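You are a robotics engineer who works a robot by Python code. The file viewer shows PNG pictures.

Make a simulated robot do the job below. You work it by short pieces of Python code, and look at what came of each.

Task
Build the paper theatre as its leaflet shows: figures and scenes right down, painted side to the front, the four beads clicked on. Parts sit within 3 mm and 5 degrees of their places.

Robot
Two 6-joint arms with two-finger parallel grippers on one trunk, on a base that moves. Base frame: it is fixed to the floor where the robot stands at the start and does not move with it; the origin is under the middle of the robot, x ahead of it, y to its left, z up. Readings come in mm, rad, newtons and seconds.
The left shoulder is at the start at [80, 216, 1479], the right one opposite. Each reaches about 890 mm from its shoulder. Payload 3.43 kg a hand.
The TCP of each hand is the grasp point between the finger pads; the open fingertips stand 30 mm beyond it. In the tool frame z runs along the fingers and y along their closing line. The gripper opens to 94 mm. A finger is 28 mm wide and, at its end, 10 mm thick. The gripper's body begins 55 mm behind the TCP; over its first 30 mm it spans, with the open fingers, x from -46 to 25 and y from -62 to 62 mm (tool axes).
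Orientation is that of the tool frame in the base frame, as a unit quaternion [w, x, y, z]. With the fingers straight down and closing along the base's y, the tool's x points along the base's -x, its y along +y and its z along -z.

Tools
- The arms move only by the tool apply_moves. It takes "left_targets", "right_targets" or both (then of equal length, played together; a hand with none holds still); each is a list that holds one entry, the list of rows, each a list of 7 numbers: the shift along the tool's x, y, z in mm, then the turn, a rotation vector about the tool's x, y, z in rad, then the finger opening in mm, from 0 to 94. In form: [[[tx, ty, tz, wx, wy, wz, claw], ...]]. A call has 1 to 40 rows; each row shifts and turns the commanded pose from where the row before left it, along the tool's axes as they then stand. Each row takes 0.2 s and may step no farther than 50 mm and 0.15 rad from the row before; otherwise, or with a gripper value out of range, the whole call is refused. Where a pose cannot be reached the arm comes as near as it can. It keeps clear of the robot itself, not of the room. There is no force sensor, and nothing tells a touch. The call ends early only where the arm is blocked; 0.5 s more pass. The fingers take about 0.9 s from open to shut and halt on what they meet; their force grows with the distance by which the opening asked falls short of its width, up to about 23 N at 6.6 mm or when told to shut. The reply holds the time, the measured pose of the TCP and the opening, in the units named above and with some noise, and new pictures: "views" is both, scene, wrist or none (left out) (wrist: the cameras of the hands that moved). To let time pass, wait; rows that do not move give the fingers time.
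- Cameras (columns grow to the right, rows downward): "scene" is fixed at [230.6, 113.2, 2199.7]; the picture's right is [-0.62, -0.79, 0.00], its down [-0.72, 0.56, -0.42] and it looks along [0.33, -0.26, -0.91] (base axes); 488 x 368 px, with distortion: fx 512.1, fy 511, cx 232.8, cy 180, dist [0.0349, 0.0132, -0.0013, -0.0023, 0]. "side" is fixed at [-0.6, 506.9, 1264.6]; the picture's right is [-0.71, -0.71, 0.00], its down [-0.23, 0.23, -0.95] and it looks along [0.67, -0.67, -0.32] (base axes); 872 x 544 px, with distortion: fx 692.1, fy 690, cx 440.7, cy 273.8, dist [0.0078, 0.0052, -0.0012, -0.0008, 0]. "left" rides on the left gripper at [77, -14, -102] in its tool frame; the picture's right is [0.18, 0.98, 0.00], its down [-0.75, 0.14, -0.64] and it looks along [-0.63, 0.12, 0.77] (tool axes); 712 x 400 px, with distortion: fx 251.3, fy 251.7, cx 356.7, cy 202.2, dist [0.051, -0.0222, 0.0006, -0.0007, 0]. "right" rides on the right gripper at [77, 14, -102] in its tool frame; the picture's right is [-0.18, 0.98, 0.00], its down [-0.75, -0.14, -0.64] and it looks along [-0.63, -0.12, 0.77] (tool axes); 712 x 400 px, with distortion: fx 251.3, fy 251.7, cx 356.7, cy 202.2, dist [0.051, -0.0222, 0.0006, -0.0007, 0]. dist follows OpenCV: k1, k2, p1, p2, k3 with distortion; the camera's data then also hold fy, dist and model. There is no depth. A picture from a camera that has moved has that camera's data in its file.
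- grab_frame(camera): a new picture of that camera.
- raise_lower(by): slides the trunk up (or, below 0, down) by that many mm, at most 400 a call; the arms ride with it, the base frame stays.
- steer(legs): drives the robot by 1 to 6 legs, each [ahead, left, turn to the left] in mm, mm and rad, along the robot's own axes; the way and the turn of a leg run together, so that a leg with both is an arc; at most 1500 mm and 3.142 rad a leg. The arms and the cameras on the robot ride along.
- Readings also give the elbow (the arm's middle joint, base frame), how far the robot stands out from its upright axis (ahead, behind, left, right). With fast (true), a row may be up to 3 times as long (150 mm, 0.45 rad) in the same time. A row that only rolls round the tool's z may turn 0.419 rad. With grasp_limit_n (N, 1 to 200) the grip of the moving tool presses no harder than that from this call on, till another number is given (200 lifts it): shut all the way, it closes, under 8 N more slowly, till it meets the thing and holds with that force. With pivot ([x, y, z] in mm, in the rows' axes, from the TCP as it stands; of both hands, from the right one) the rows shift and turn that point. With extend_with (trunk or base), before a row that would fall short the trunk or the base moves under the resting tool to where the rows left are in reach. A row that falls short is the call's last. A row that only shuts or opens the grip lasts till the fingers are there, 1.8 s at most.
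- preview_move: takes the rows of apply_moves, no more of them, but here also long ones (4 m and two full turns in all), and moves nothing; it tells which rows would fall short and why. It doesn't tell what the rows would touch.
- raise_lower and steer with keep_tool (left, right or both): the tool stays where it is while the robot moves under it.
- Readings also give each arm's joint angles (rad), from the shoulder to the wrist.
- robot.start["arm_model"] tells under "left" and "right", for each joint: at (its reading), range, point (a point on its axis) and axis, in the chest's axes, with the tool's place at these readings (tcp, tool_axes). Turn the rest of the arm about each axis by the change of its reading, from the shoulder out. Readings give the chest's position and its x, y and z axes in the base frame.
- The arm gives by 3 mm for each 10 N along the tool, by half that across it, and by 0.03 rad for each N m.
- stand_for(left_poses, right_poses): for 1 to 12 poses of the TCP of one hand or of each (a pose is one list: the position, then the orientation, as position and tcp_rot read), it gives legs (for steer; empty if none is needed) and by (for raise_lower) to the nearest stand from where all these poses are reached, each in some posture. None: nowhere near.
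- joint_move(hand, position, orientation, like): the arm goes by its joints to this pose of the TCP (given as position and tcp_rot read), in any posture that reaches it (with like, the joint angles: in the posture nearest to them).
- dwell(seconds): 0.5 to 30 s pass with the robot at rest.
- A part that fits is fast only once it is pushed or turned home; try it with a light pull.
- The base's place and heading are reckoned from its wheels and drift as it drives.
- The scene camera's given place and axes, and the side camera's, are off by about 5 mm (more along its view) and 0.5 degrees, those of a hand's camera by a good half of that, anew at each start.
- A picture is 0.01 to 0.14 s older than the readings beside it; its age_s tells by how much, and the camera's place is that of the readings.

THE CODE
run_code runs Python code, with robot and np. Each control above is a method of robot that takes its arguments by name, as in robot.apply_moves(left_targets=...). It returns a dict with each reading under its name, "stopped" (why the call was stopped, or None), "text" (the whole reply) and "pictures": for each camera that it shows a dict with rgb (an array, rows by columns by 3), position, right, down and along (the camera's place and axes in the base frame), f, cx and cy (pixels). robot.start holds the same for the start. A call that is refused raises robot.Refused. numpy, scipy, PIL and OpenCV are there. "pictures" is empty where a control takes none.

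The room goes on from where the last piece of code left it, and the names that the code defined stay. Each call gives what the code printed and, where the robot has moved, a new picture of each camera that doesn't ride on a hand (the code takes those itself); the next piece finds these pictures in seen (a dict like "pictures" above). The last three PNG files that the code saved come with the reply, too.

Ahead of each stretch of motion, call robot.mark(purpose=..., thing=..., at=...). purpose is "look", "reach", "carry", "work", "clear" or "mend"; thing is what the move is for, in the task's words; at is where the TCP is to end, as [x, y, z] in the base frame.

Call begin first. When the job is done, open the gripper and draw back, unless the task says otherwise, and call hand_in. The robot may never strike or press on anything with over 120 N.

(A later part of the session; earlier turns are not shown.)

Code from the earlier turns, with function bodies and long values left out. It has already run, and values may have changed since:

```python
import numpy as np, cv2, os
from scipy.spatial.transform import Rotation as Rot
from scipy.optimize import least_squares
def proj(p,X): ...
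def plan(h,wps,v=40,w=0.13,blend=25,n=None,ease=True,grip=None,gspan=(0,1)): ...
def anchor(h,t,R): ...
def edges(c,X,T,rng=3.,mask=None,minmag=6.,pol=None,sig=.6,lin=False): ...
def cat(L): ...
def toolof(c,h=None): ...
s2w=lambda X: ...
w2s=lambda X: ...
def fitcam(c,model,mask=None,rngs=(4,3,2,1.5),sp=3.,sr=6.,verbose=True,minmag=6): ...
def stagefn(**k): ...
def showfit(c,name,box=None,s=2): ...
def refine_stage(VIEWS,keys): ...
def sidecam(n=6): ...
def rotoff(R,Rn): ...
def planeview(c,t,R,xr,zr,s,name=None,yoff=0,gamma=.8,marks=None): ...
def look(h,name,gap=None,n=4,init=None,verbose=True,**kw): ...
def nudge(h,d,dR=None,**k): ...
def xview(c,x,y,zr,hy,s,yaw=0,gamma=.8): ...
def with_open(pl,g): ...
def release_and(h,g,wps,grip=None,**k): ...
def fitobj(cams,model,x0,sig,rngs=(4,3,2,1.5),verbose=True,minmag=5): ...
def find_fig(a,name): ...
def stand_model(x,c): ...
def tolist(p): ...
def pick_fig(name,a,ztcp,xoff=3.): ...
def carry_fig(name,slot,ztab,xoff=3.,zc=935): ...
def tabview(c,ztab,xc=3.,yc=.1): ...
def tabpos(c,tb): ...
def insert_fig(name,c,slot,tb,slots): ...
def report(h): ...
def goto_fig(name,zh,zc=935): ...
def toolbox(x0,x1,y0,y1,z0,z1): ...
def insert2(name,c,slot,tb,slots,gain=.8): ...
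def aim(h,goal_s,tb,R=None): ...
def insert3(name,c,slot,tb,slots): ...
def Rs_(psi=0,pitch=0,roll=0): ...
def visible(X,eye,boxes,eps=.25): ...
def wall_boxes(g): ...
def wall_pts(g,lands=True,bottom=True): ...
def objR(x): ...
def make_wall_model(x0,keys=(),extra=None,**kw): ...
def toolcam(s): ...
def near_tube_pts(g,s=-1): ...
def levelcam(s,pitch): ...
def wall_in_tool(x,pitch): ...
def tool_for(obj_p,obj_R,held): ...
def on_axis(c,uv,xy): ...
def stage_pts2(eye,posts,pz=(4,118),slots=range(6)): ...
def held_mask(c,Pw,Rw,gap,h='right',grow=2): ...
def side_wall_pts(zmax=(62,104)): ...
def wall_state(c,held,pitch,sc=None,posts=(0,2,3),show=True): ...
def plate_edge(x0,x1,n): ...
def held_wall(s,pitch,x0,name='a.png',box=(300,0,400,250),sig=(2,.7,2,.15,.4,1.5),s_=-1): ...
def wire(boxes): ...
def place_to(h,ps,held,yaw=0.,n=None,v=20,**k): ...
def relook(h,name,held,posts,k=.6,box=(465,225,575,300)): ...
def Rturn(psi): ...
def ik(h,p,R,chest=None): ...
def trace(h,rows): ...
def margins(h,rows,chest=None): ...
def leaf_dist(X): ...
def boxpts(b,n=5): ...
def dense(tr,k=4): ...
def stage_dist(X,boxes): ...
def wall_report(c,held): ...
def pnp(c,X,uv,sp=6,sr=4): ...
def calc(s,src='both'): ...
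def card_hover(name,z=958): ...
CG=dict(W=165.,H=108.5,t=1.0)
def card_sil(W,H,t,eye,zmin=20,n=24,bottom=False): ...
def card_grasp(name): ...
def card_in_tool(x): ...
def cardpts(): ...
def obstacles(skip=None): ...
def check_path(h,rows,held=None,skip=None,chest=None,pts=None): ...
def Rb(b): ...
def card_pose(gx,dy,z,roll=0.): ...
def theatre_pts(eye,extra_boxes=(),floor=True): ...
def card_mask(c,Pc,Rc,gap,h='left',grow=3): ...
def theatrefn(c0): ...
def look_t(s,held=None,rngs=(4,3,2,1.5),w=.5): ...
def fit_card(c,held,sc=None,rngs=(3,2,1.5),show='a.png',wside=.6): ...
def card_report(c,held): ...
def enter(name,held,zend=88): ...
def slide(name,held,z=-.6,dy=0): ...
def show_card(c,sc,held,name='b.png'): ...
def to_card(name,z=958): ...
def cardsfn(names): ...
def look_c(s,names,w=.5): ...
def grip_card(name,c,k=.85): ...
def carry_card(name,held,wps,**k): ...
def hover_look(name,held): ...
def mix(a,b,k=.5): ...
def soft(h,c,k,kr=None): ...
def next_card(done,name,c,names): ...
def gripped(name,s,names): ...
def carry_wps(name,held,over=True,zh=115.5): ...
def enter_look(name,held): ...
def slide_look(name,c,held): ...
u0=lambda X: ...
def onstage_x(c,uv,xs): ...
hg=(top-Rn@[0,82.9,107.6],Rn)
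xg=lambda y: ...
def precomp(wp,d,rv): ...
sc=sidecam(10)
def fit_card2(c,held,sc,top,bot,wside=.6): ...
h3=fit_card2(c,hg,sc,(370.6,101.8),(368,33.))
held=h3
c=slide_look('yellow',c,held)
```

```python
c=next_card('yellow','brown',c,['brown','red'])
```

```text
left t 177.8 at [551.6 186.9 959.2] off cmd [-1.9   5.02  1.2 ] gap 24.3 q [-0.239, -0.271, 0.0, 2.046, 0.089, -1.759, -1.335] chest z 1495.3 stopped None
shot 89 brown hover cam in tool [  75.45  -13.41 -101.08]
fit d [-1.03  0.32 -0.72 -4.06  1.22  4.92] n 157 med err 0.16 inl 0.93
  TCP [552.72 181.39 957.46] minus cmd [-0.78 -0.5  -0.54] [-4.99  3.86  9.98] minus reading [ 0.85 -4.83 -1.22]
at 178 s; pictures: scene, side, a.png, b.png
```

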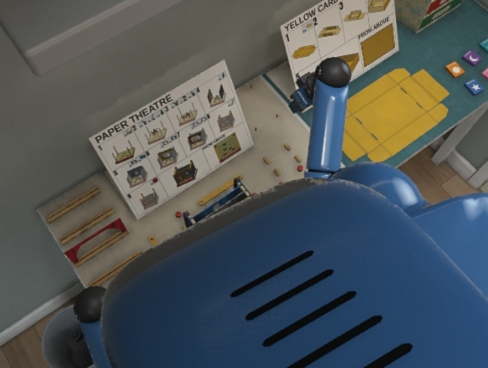

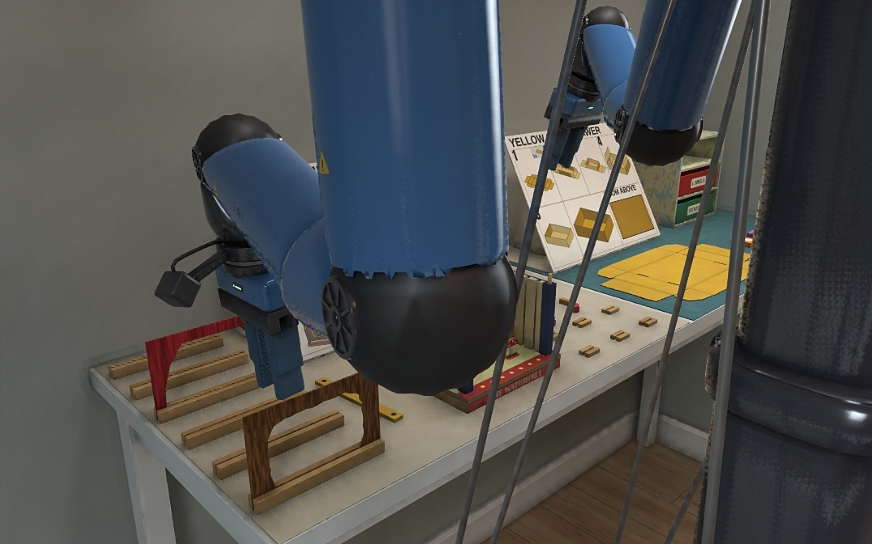

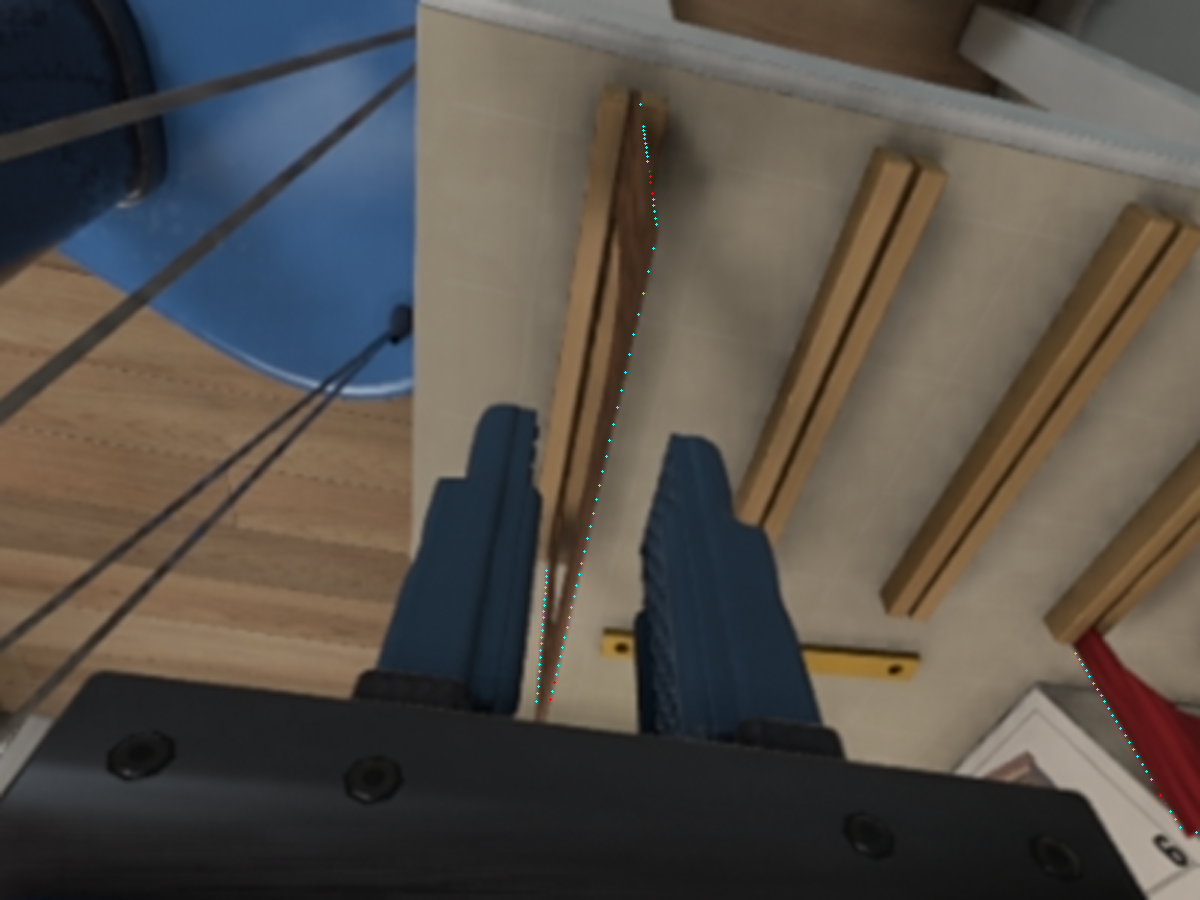

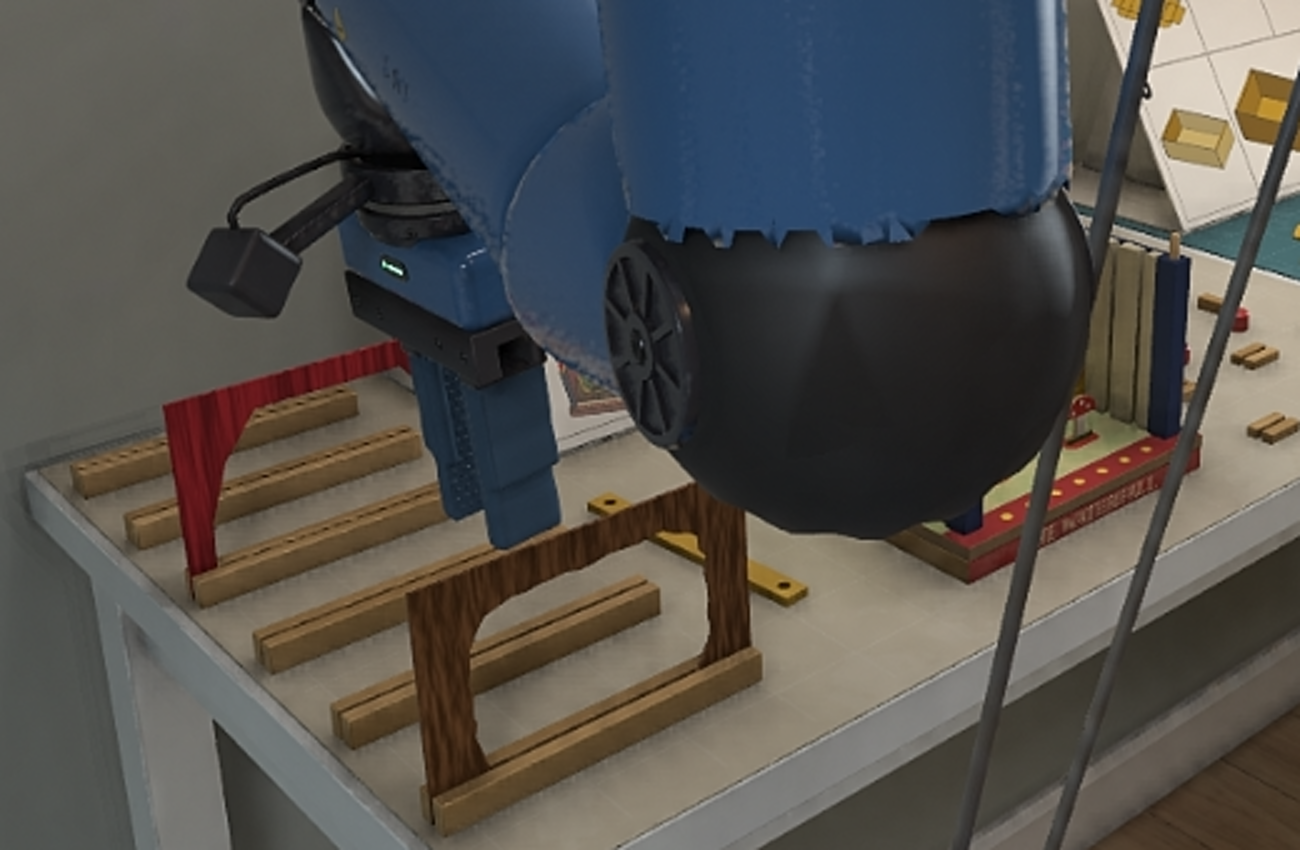

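```python
s=grip_card('brown',c,.7)
c,hg=gripped('brown',s,['red'])
soft('left',c,.3,.3); held=hg
wps=carry_wps('brown',held,over=False,zh=118)
pl=plan('left',wps,v=40,blend=25); check_path('left',pl[0],held,'brown'); print(robot.preview_move(left_targets=[pl[0]])['text'])
for p,R in trace('left',pl[0]): print(p, [w2s(p+R@(held[0]+held[1]@[0,s_*82.9,0])) for s_ in(1,-1)])
```

```text
left t 179.9 at [551.9 180.6 920.2] off cmd [-1.18  2.17  0.9 ] gap 1.2 q [-0.258, -0.271, 0.0, 1.923, 0.086, -1.639, -1.333] chest z 1495.3 stopped None
shot 90 brown gripped cam in tool [  78.05  -14.22 -102.03]
fit d [ 0.09  0.1  -0.37 -1.08  2.17 -0.1 ] n 59 med err 0.07 inl 0.97
  TCP [553.08 177.16 918.91] minus cmd [-0.01 -1.28 -0.39] [-0.31  5.51  0.43] minus reading [ 1.25 -4.03 -1.21]
held [-28.22   0.3  121.15]
q6 [1.69 1.79 1.84 1.88 1.91 1.92 1.92 1.91 1.9  1.89 1.89 1.89]
d max 520.6546792865091
held theatre 8 (row 11, end 8) scenes 196 leaflet 244
hand theatre 88 (row 11, end 88) scenes 201 leaflet 273
every row is in reach
[553.08 178.05 940.34] [array([-70.65, 395.48,   0.1 ]), array([-70.63, 229.68,   0.12])]
[553.08 167.38 974.59] [array([-70.29, 381.29,  33.1 ]), array([-70.27, 215.57,  38.03])]
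[556.88 140.15 998.79] [array([-65.62, 346.3 ,  54.9 ]), array([-65.62, 181.24,  70.63])]
[ 569.1   108.25 1017.67] [array([-52.55, 311.12,  72.86]), array([-52.55, 146.6 ,  93.46])]
[ 581.8    76.71 1035.64] [array([-39.  , 276.28,  90.02]), array([-39.  , 112.45, 115.48])]
[ 589.57   42.84 1049.15] [array([-30.32, 240.55, 103.12]), array([-30.32,  77.17, 131.34])]
[ 589.03    5.08 1055.15] [array([-29.83, 204.16, 109.39]), array([-29.83,  40.48, 135.8 ])]
[ 587.89  -32.98 1060.61] [array([-29.94, 167.47, 115.12]), array([-29.94,   3.5 , 139.71])]
[ 586.75  -71.03 1066.06] [array([-30.06, 130.76, 120.87]), array([-30.06, -33.46, 143.64])]
[ 585.56 -110.65 1071.27] [array([-30.17,  92.5 , 126.4 ]), array([-30.17, -71.98, 147.34])]
[ 585.14 -128.37 1066.72] [array([-30.11,  80.63, 123.37]), array([-30.11, -84.65, 136.4 ])]
[ 585.14 -132.37 1059.7 ] [array([-30. ,  81.9, 118. ]), array([-30.  , -83.8 , 123.79])]
at 180 s; pictures: scene, side, a.png, b.png
```

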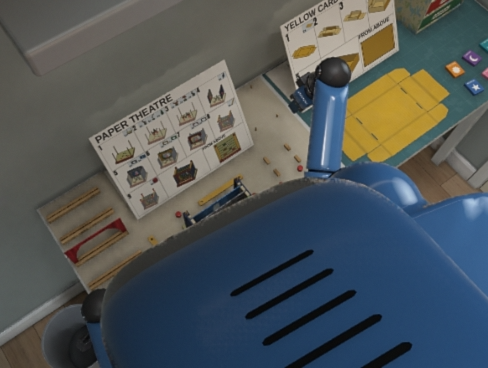

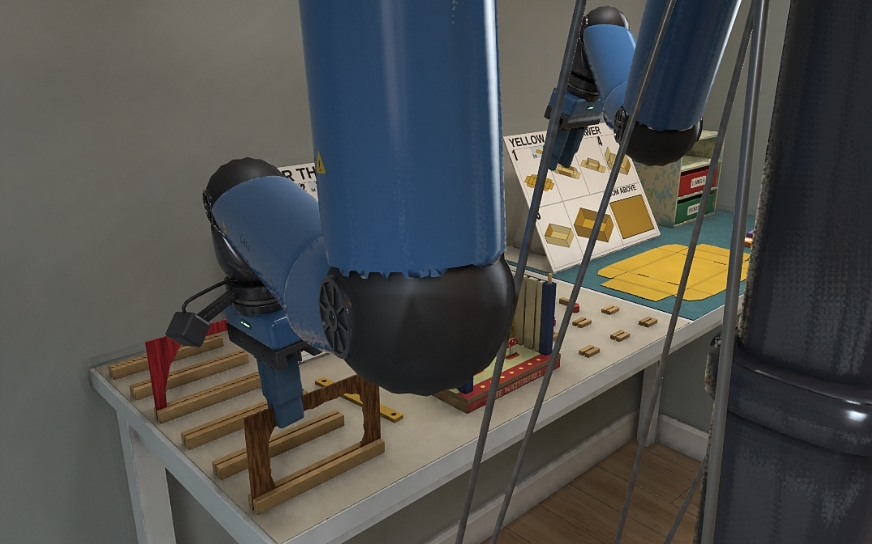

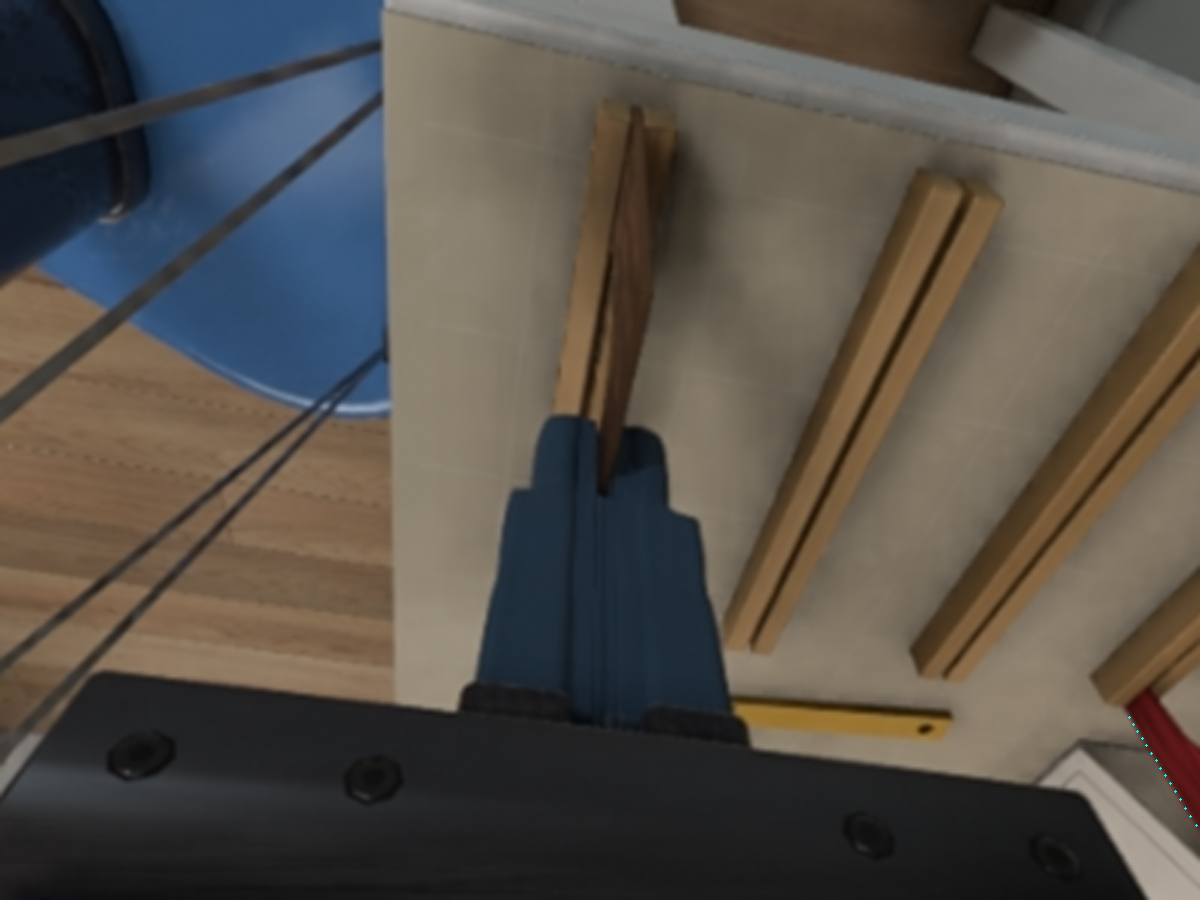

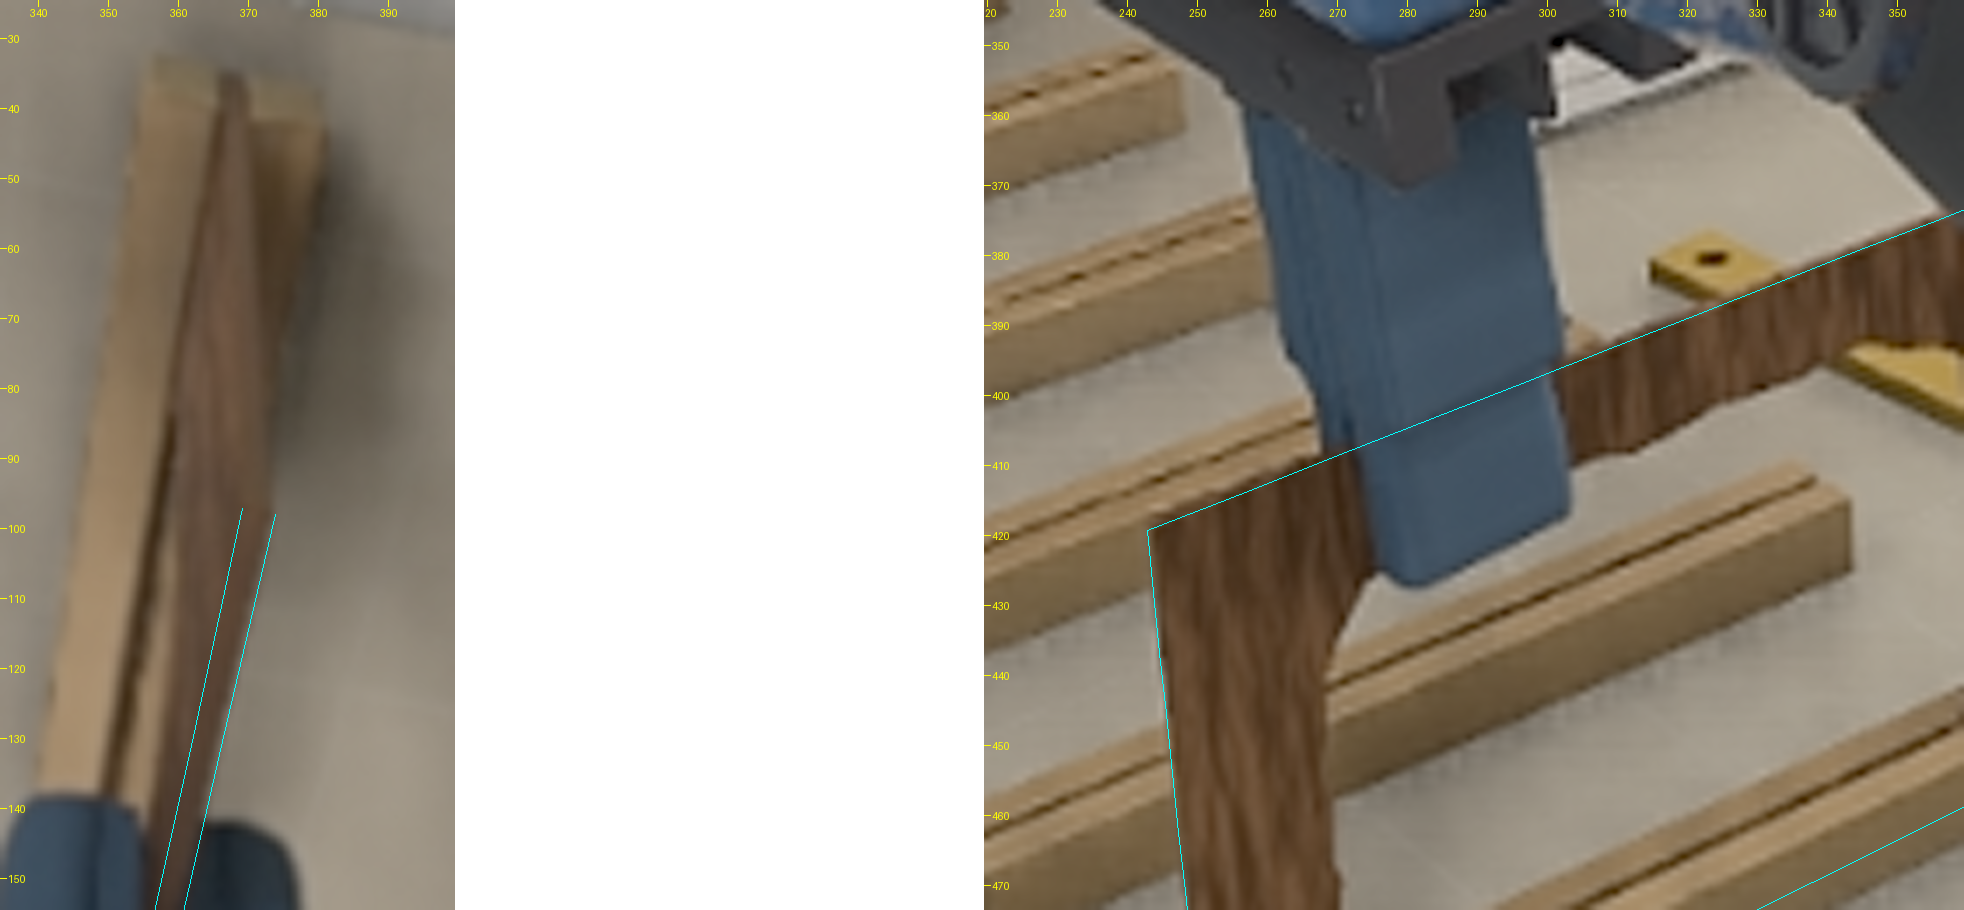

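```python
wps=carry_wps('brown',held,over=False,zh=117); hv=wps[-1]; wps[-1]=precomp(hv,[.5,0,0],[0,0,5])
carry_card('brown',held,wps); anchor('left',*hv)
c,h2=hover_look('brown',held); card_report(c,held)
```

```text
q6 [1.69 1.79 1.84 1.88 1.91 1.92 1.92 1.91 1.9  1.89 1.89 1.89]
d max 521.3122281066502
held theatre 7 (row 11, end 7) scenes 196 leaflet 244
hand theatre 87 (row 11, end 87) scenes 201 leaflet 273
left t 182.8 at [ 584.5 -126.3 1058.2] off cmd [-1.14  6.09 -0.5 ] gap 1.2 q [-0.92, 0.342, 0.0, 1.653, 0.079, -1.897, -0.648] chest z 1495.3 stopped None
shot 91 brown over groove cam in tool [  78.21  -13.31 -102.06]
fit d [-3.08  0.55 -0.41  2.29 -7.95 -3.69] n 302 med err 0.13 inl 0.91
  TCP [-32.34  43.18 235.41] minus cmd [-2.04  1.35 -1.29] [ 2.37 -8.72 -0.78] minus reading [-1.86 -5.25 -0.77]
  card fit [-0.33 -0.49 -0.3  -3.91 -0.55 -2.47] med 0.12
  corners [-31.09  83.05 115.21] [-31.68 -82.64 121.21] rot [-36.44  -8.24  -3.41]
  corners [-30.97  83.56 115.82] [-31.15 -82.15 121.18] rot [-32.53  -7.76  -0.93]
at 183 s; pictures: scene, side, b.png, a.png
```

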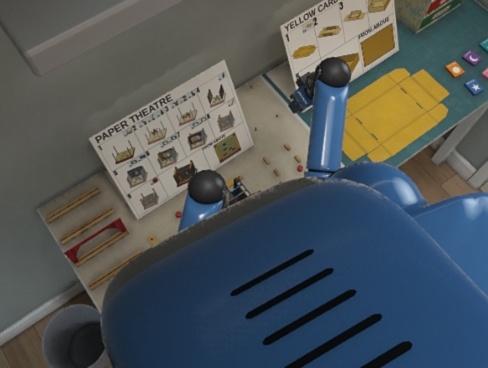

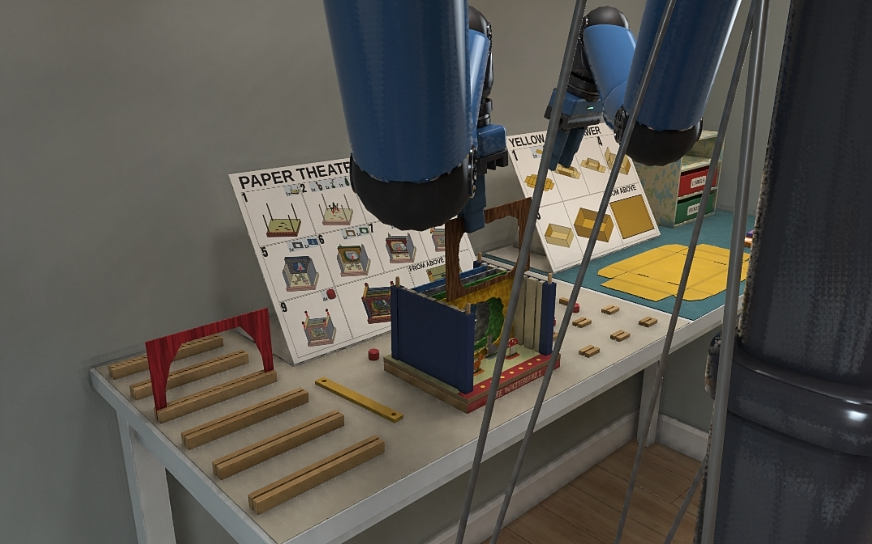

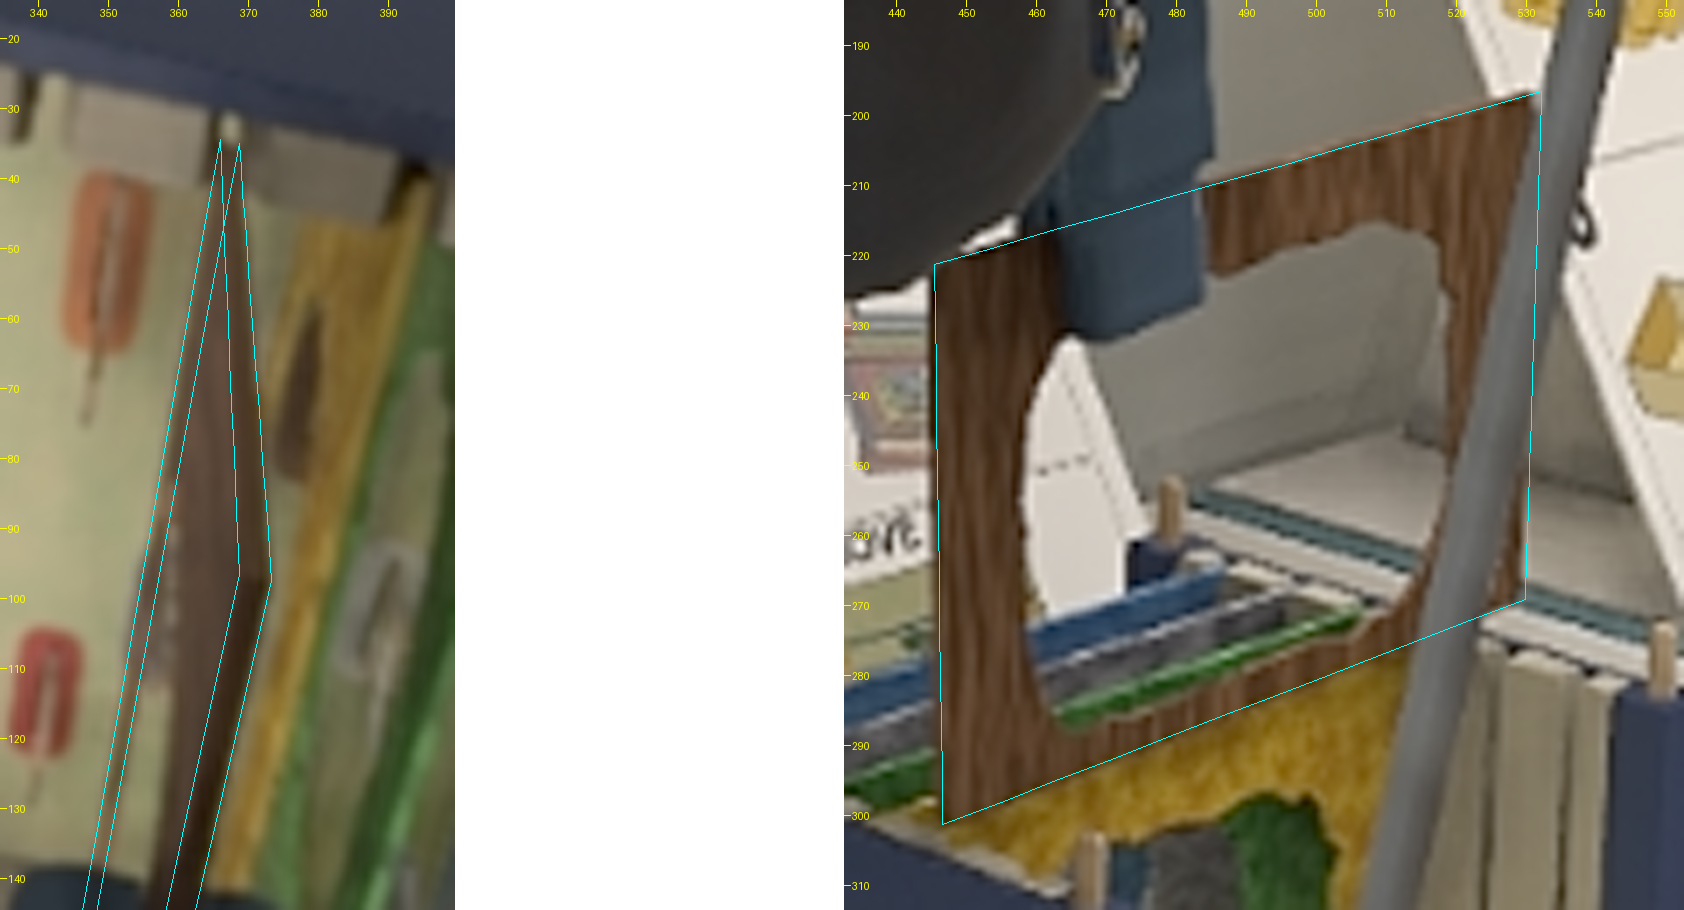

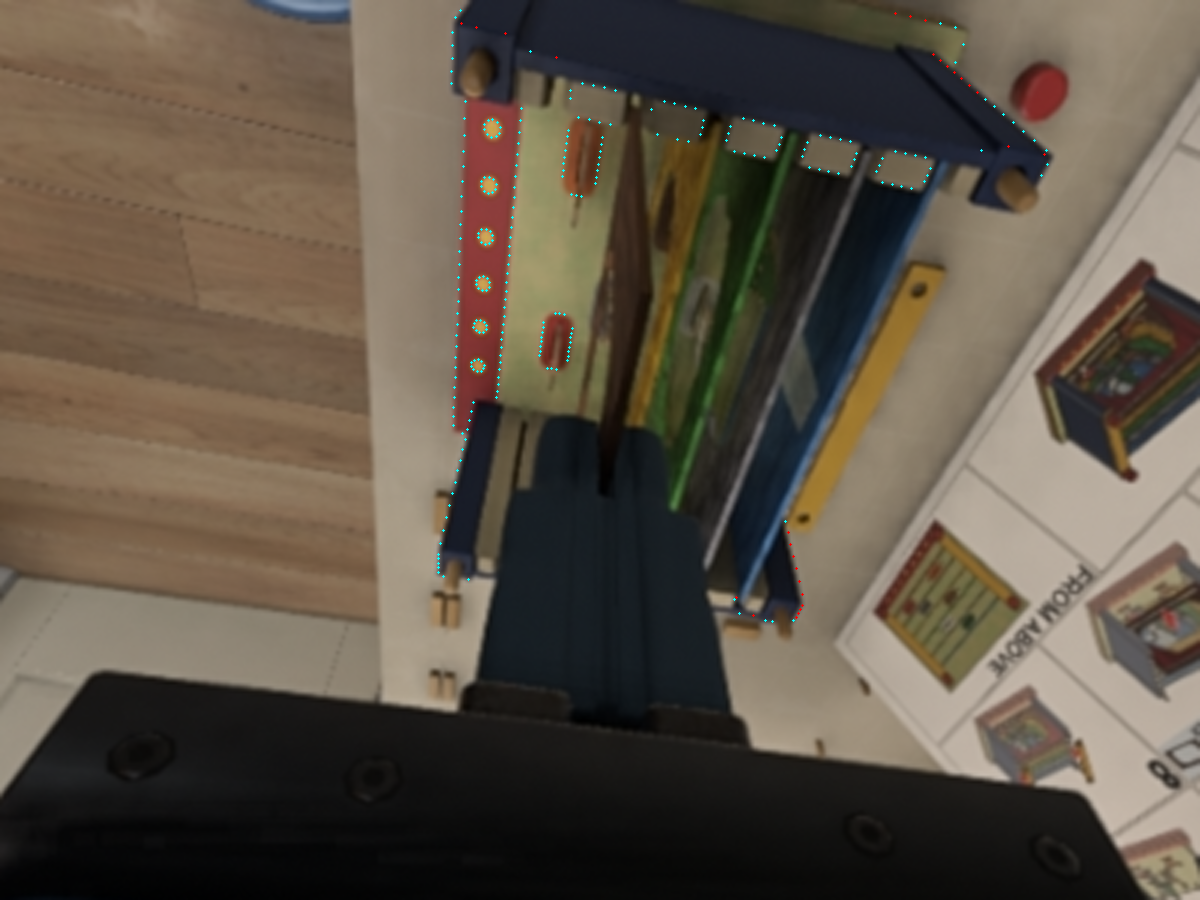

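```python
held=mix(hg,h2,.7); soft('left',c,.7,.7)
c=enter_look('brown',held)
```

```text
left t 184.7 at [ 586.9 -132.4 1030.8] off cmd [1.64 3.11 2.25] gap 1.2 q [-0.932, 0.361, 0.0, 1.534, 0.056, -1.834, -0.646] chest z 1495.3 stopped None
shot 92 in cam in tool [  77.11  -14.82 -101.16]
fit d [-1.01 -0.86  0.75  2.97 -5.04 -4.53] n 309 med err 0.14 inl 0.87
  TCP [-29.55  36.99 207.52] minus cmd [ 0.55 -1.7   0.97] [ 4.74 -2.14 -1.98] minus reading [-0.82 -4.83 -0.89]
  corners [-29.13  81.77  89.19] [-29.46 -84.03  88.39] rot [ 4.74 -2.14 -1.98]
at 185 s; pictures: scene, side, b.png, a.png
```

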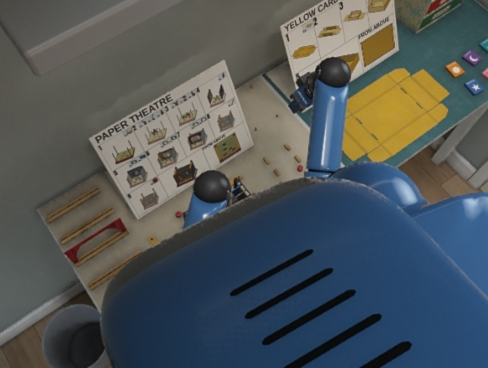

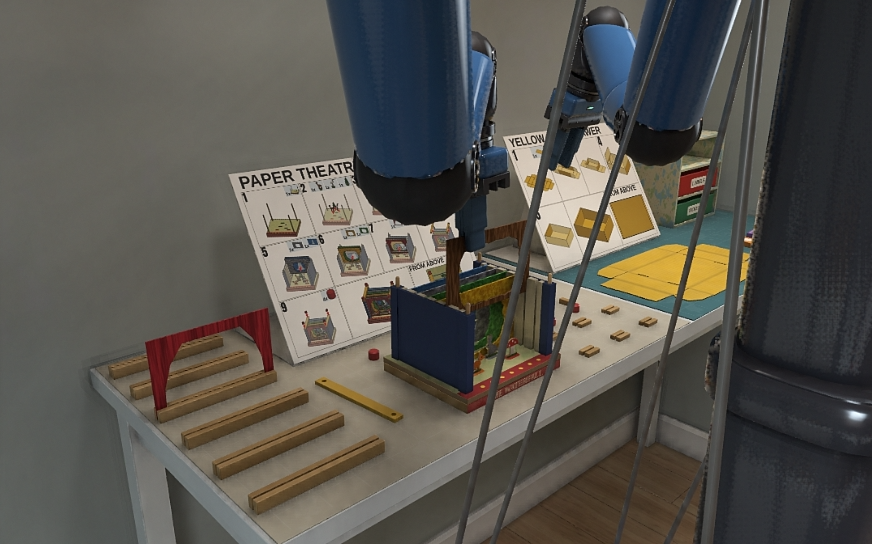

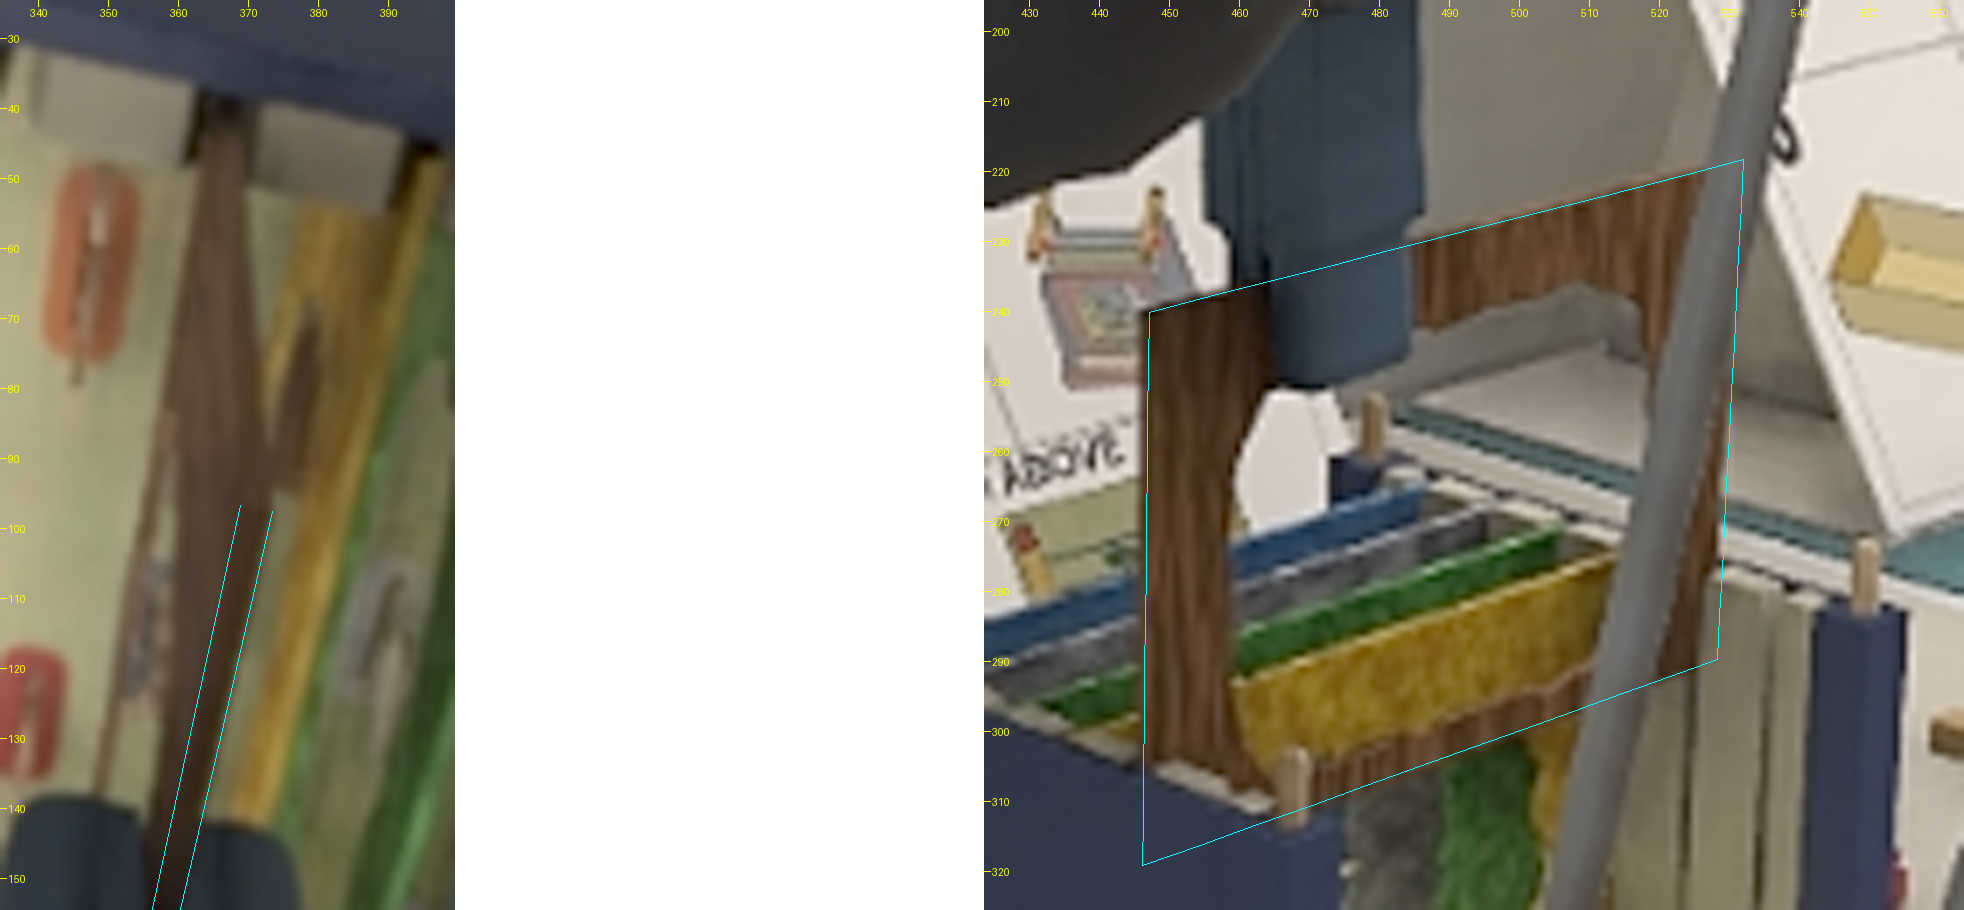

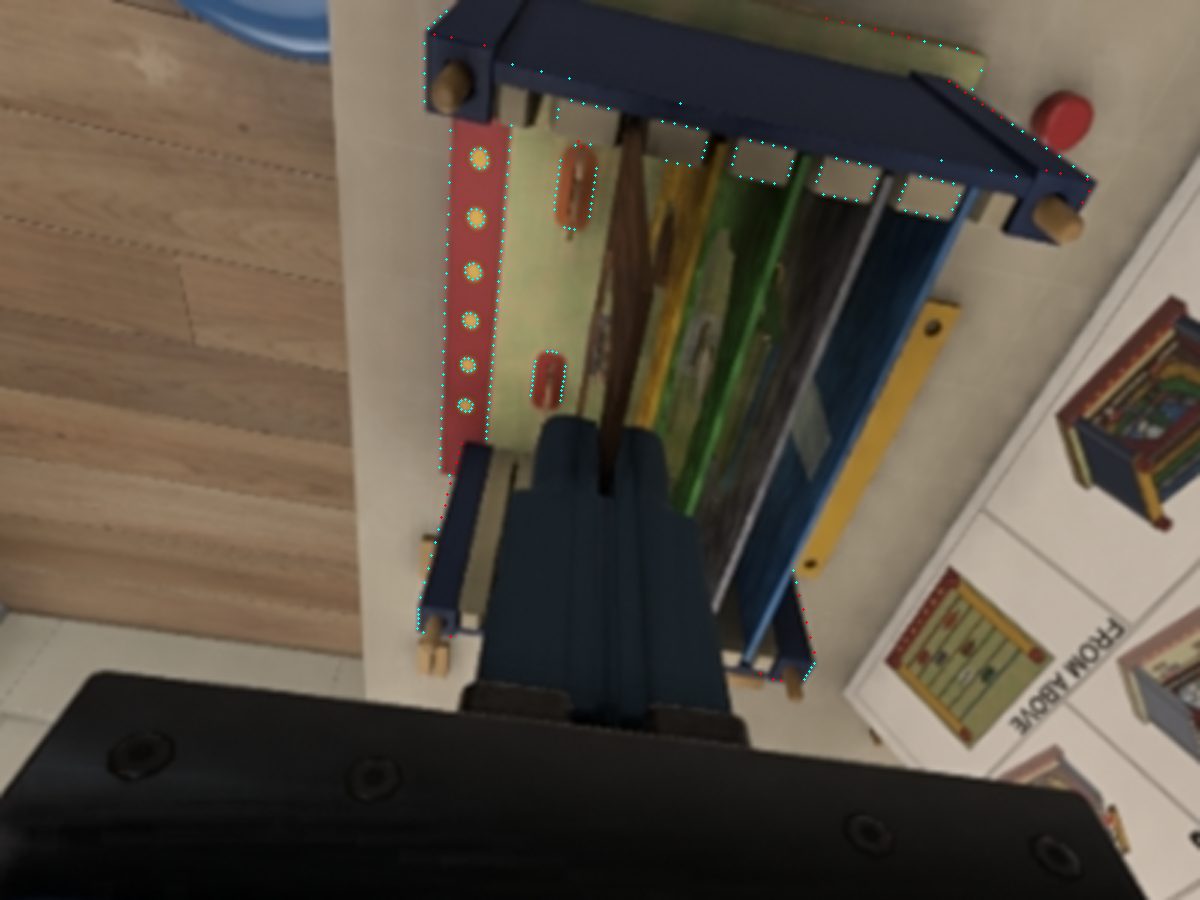

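```python
c=slide_look('brown',c,held)
```

```text
left t 186.5 at [ 586.1 -133.9  941.4] off cmd [0.84 1.61 1.45] gap 1.2 q [-0.932, 0.337, 0.0, 1.293, 0.054, -1.566, -0.661] chest z 1494.6 stopped None
shot 93 down cam in tool [  79.4   -14.34 -102.63]
fit d [-1.41 -0.02  1.46  4.04 -5.27 -1.89] n 243 med err 0.17 inl 0.84
  TCP [-30.    37.75 119.5 ] minus cmd [ 0.09 -0.93  1.55] [ 3.95 -3.68 -0.74] minus reading [-0.7  -3.67 -0.22]
  corners [-29.45  82.44   1.13] [-29.57 -83.35   0.46] rot [ 3.95 -3.68 -0.74]
at 187 s; pictures: scene, side, b.png, a.png
```

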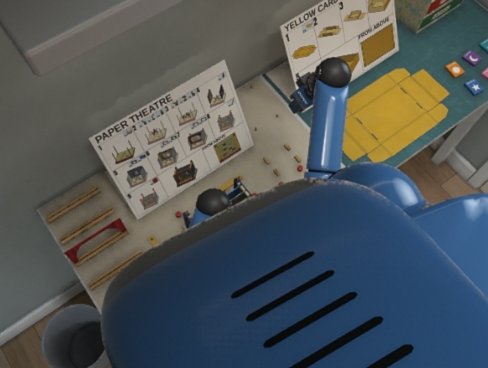

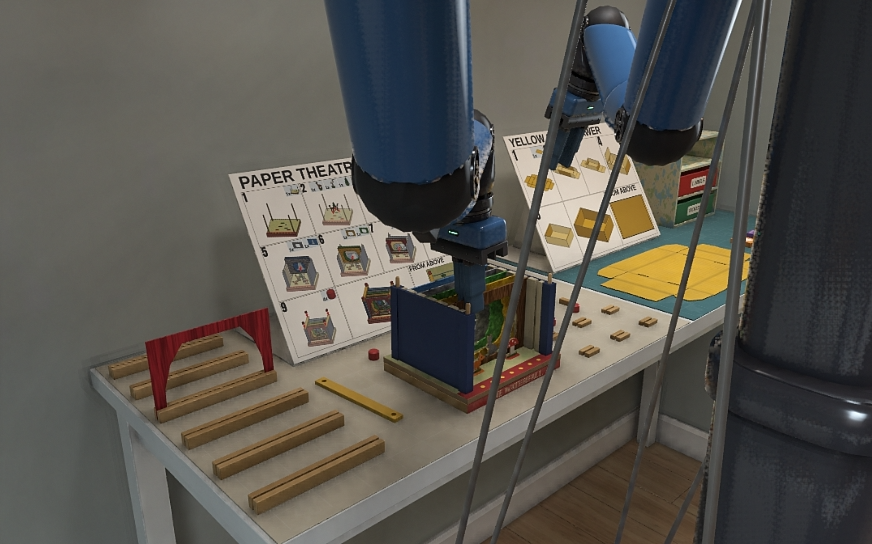

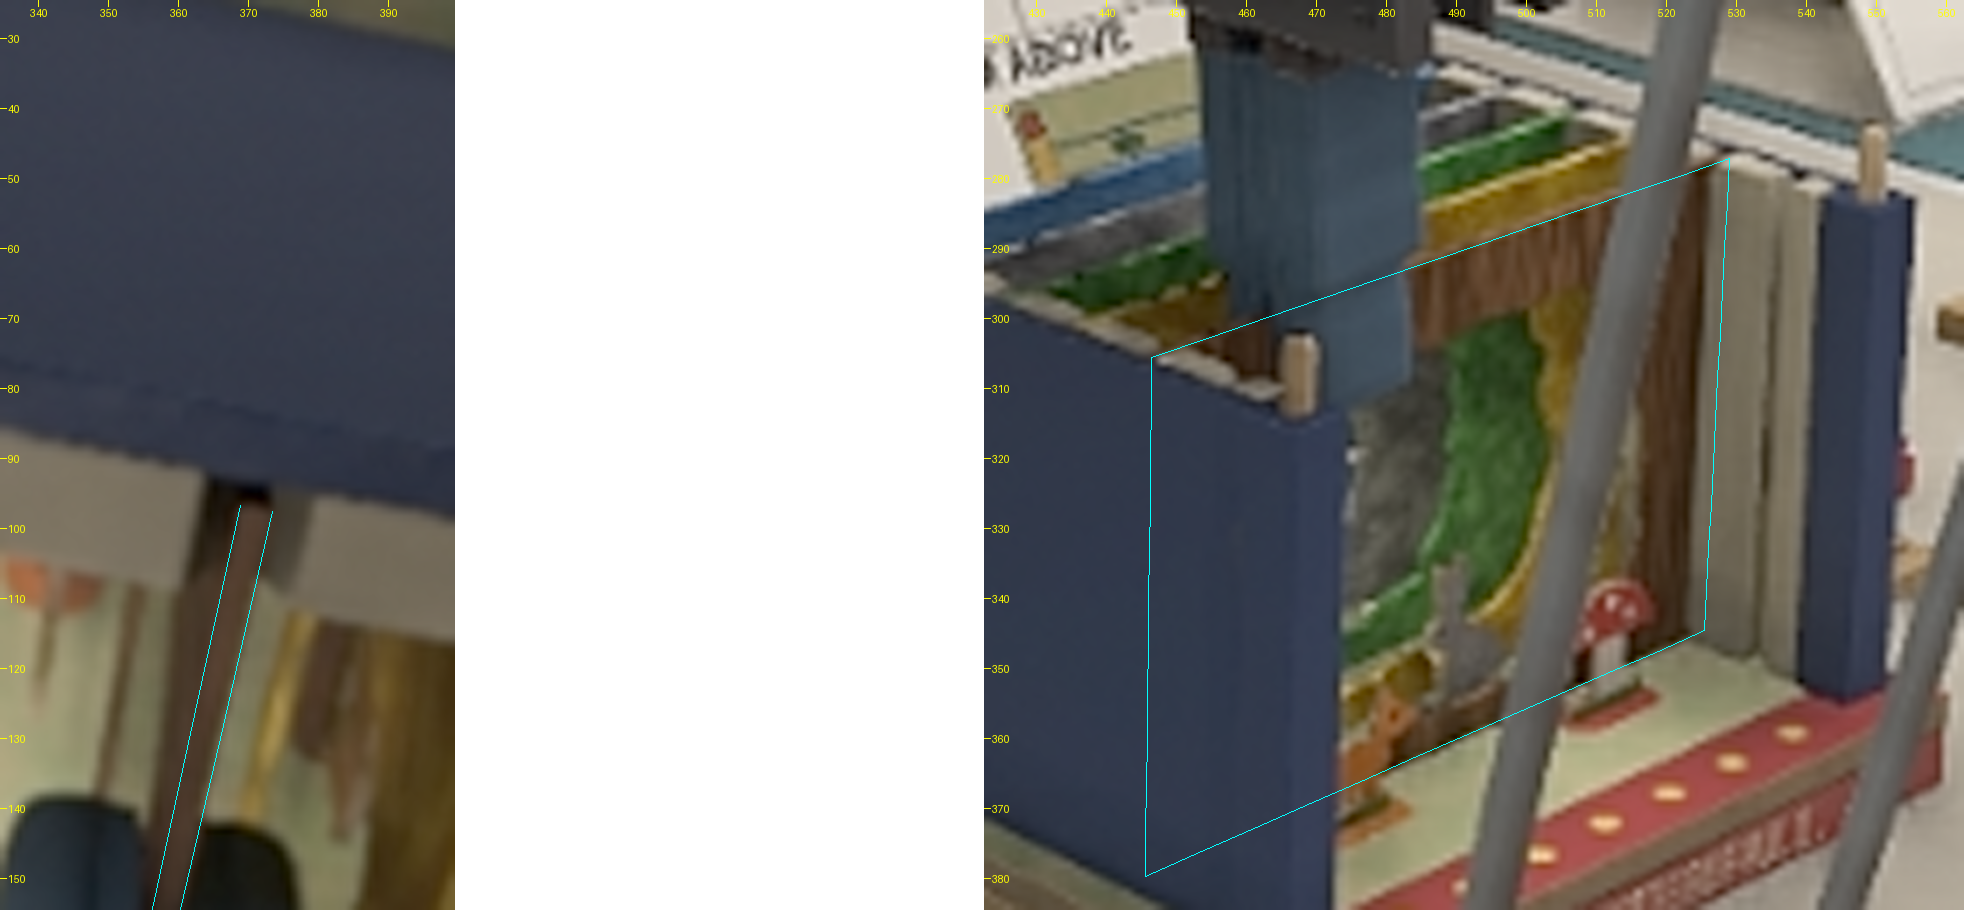

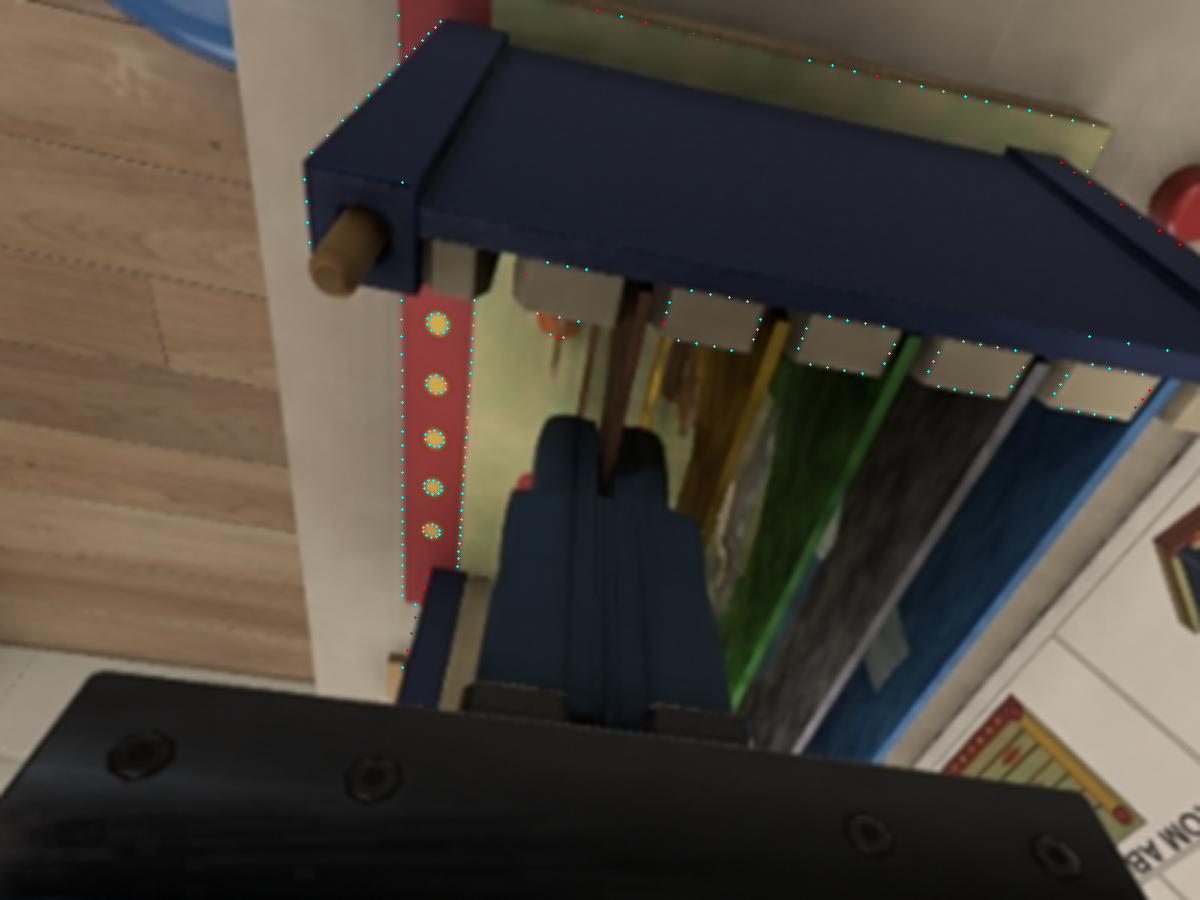

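```python
c=next_card('brown','red',c,['red'])
```

```text
left t 190.1 at [791.6 180.7 955.9] off cmd [-1.4   7.32 -2.1 ] gap 24.1 q [-0.134, 0.4, 0.0, 1.237, 0.094, -1.639, -1.45] chest z 1494.9 stopped None
shot 94 red hover cam in tool [  76.03  -14.18 -101.27]
fit d [-0.31  2.    0.86 -0.28 10.16  2.53] n 75 med err 0.10 inl 0.97
  TCP [791.95 176.19 957.03] minus cmd [-1.05  2.81 -0.97] [-2.66 17.16  6.34] minus reading [ 0.44 -4.11  1.56]
at 190 s; pictures: scene, side, a.png, b.png
```

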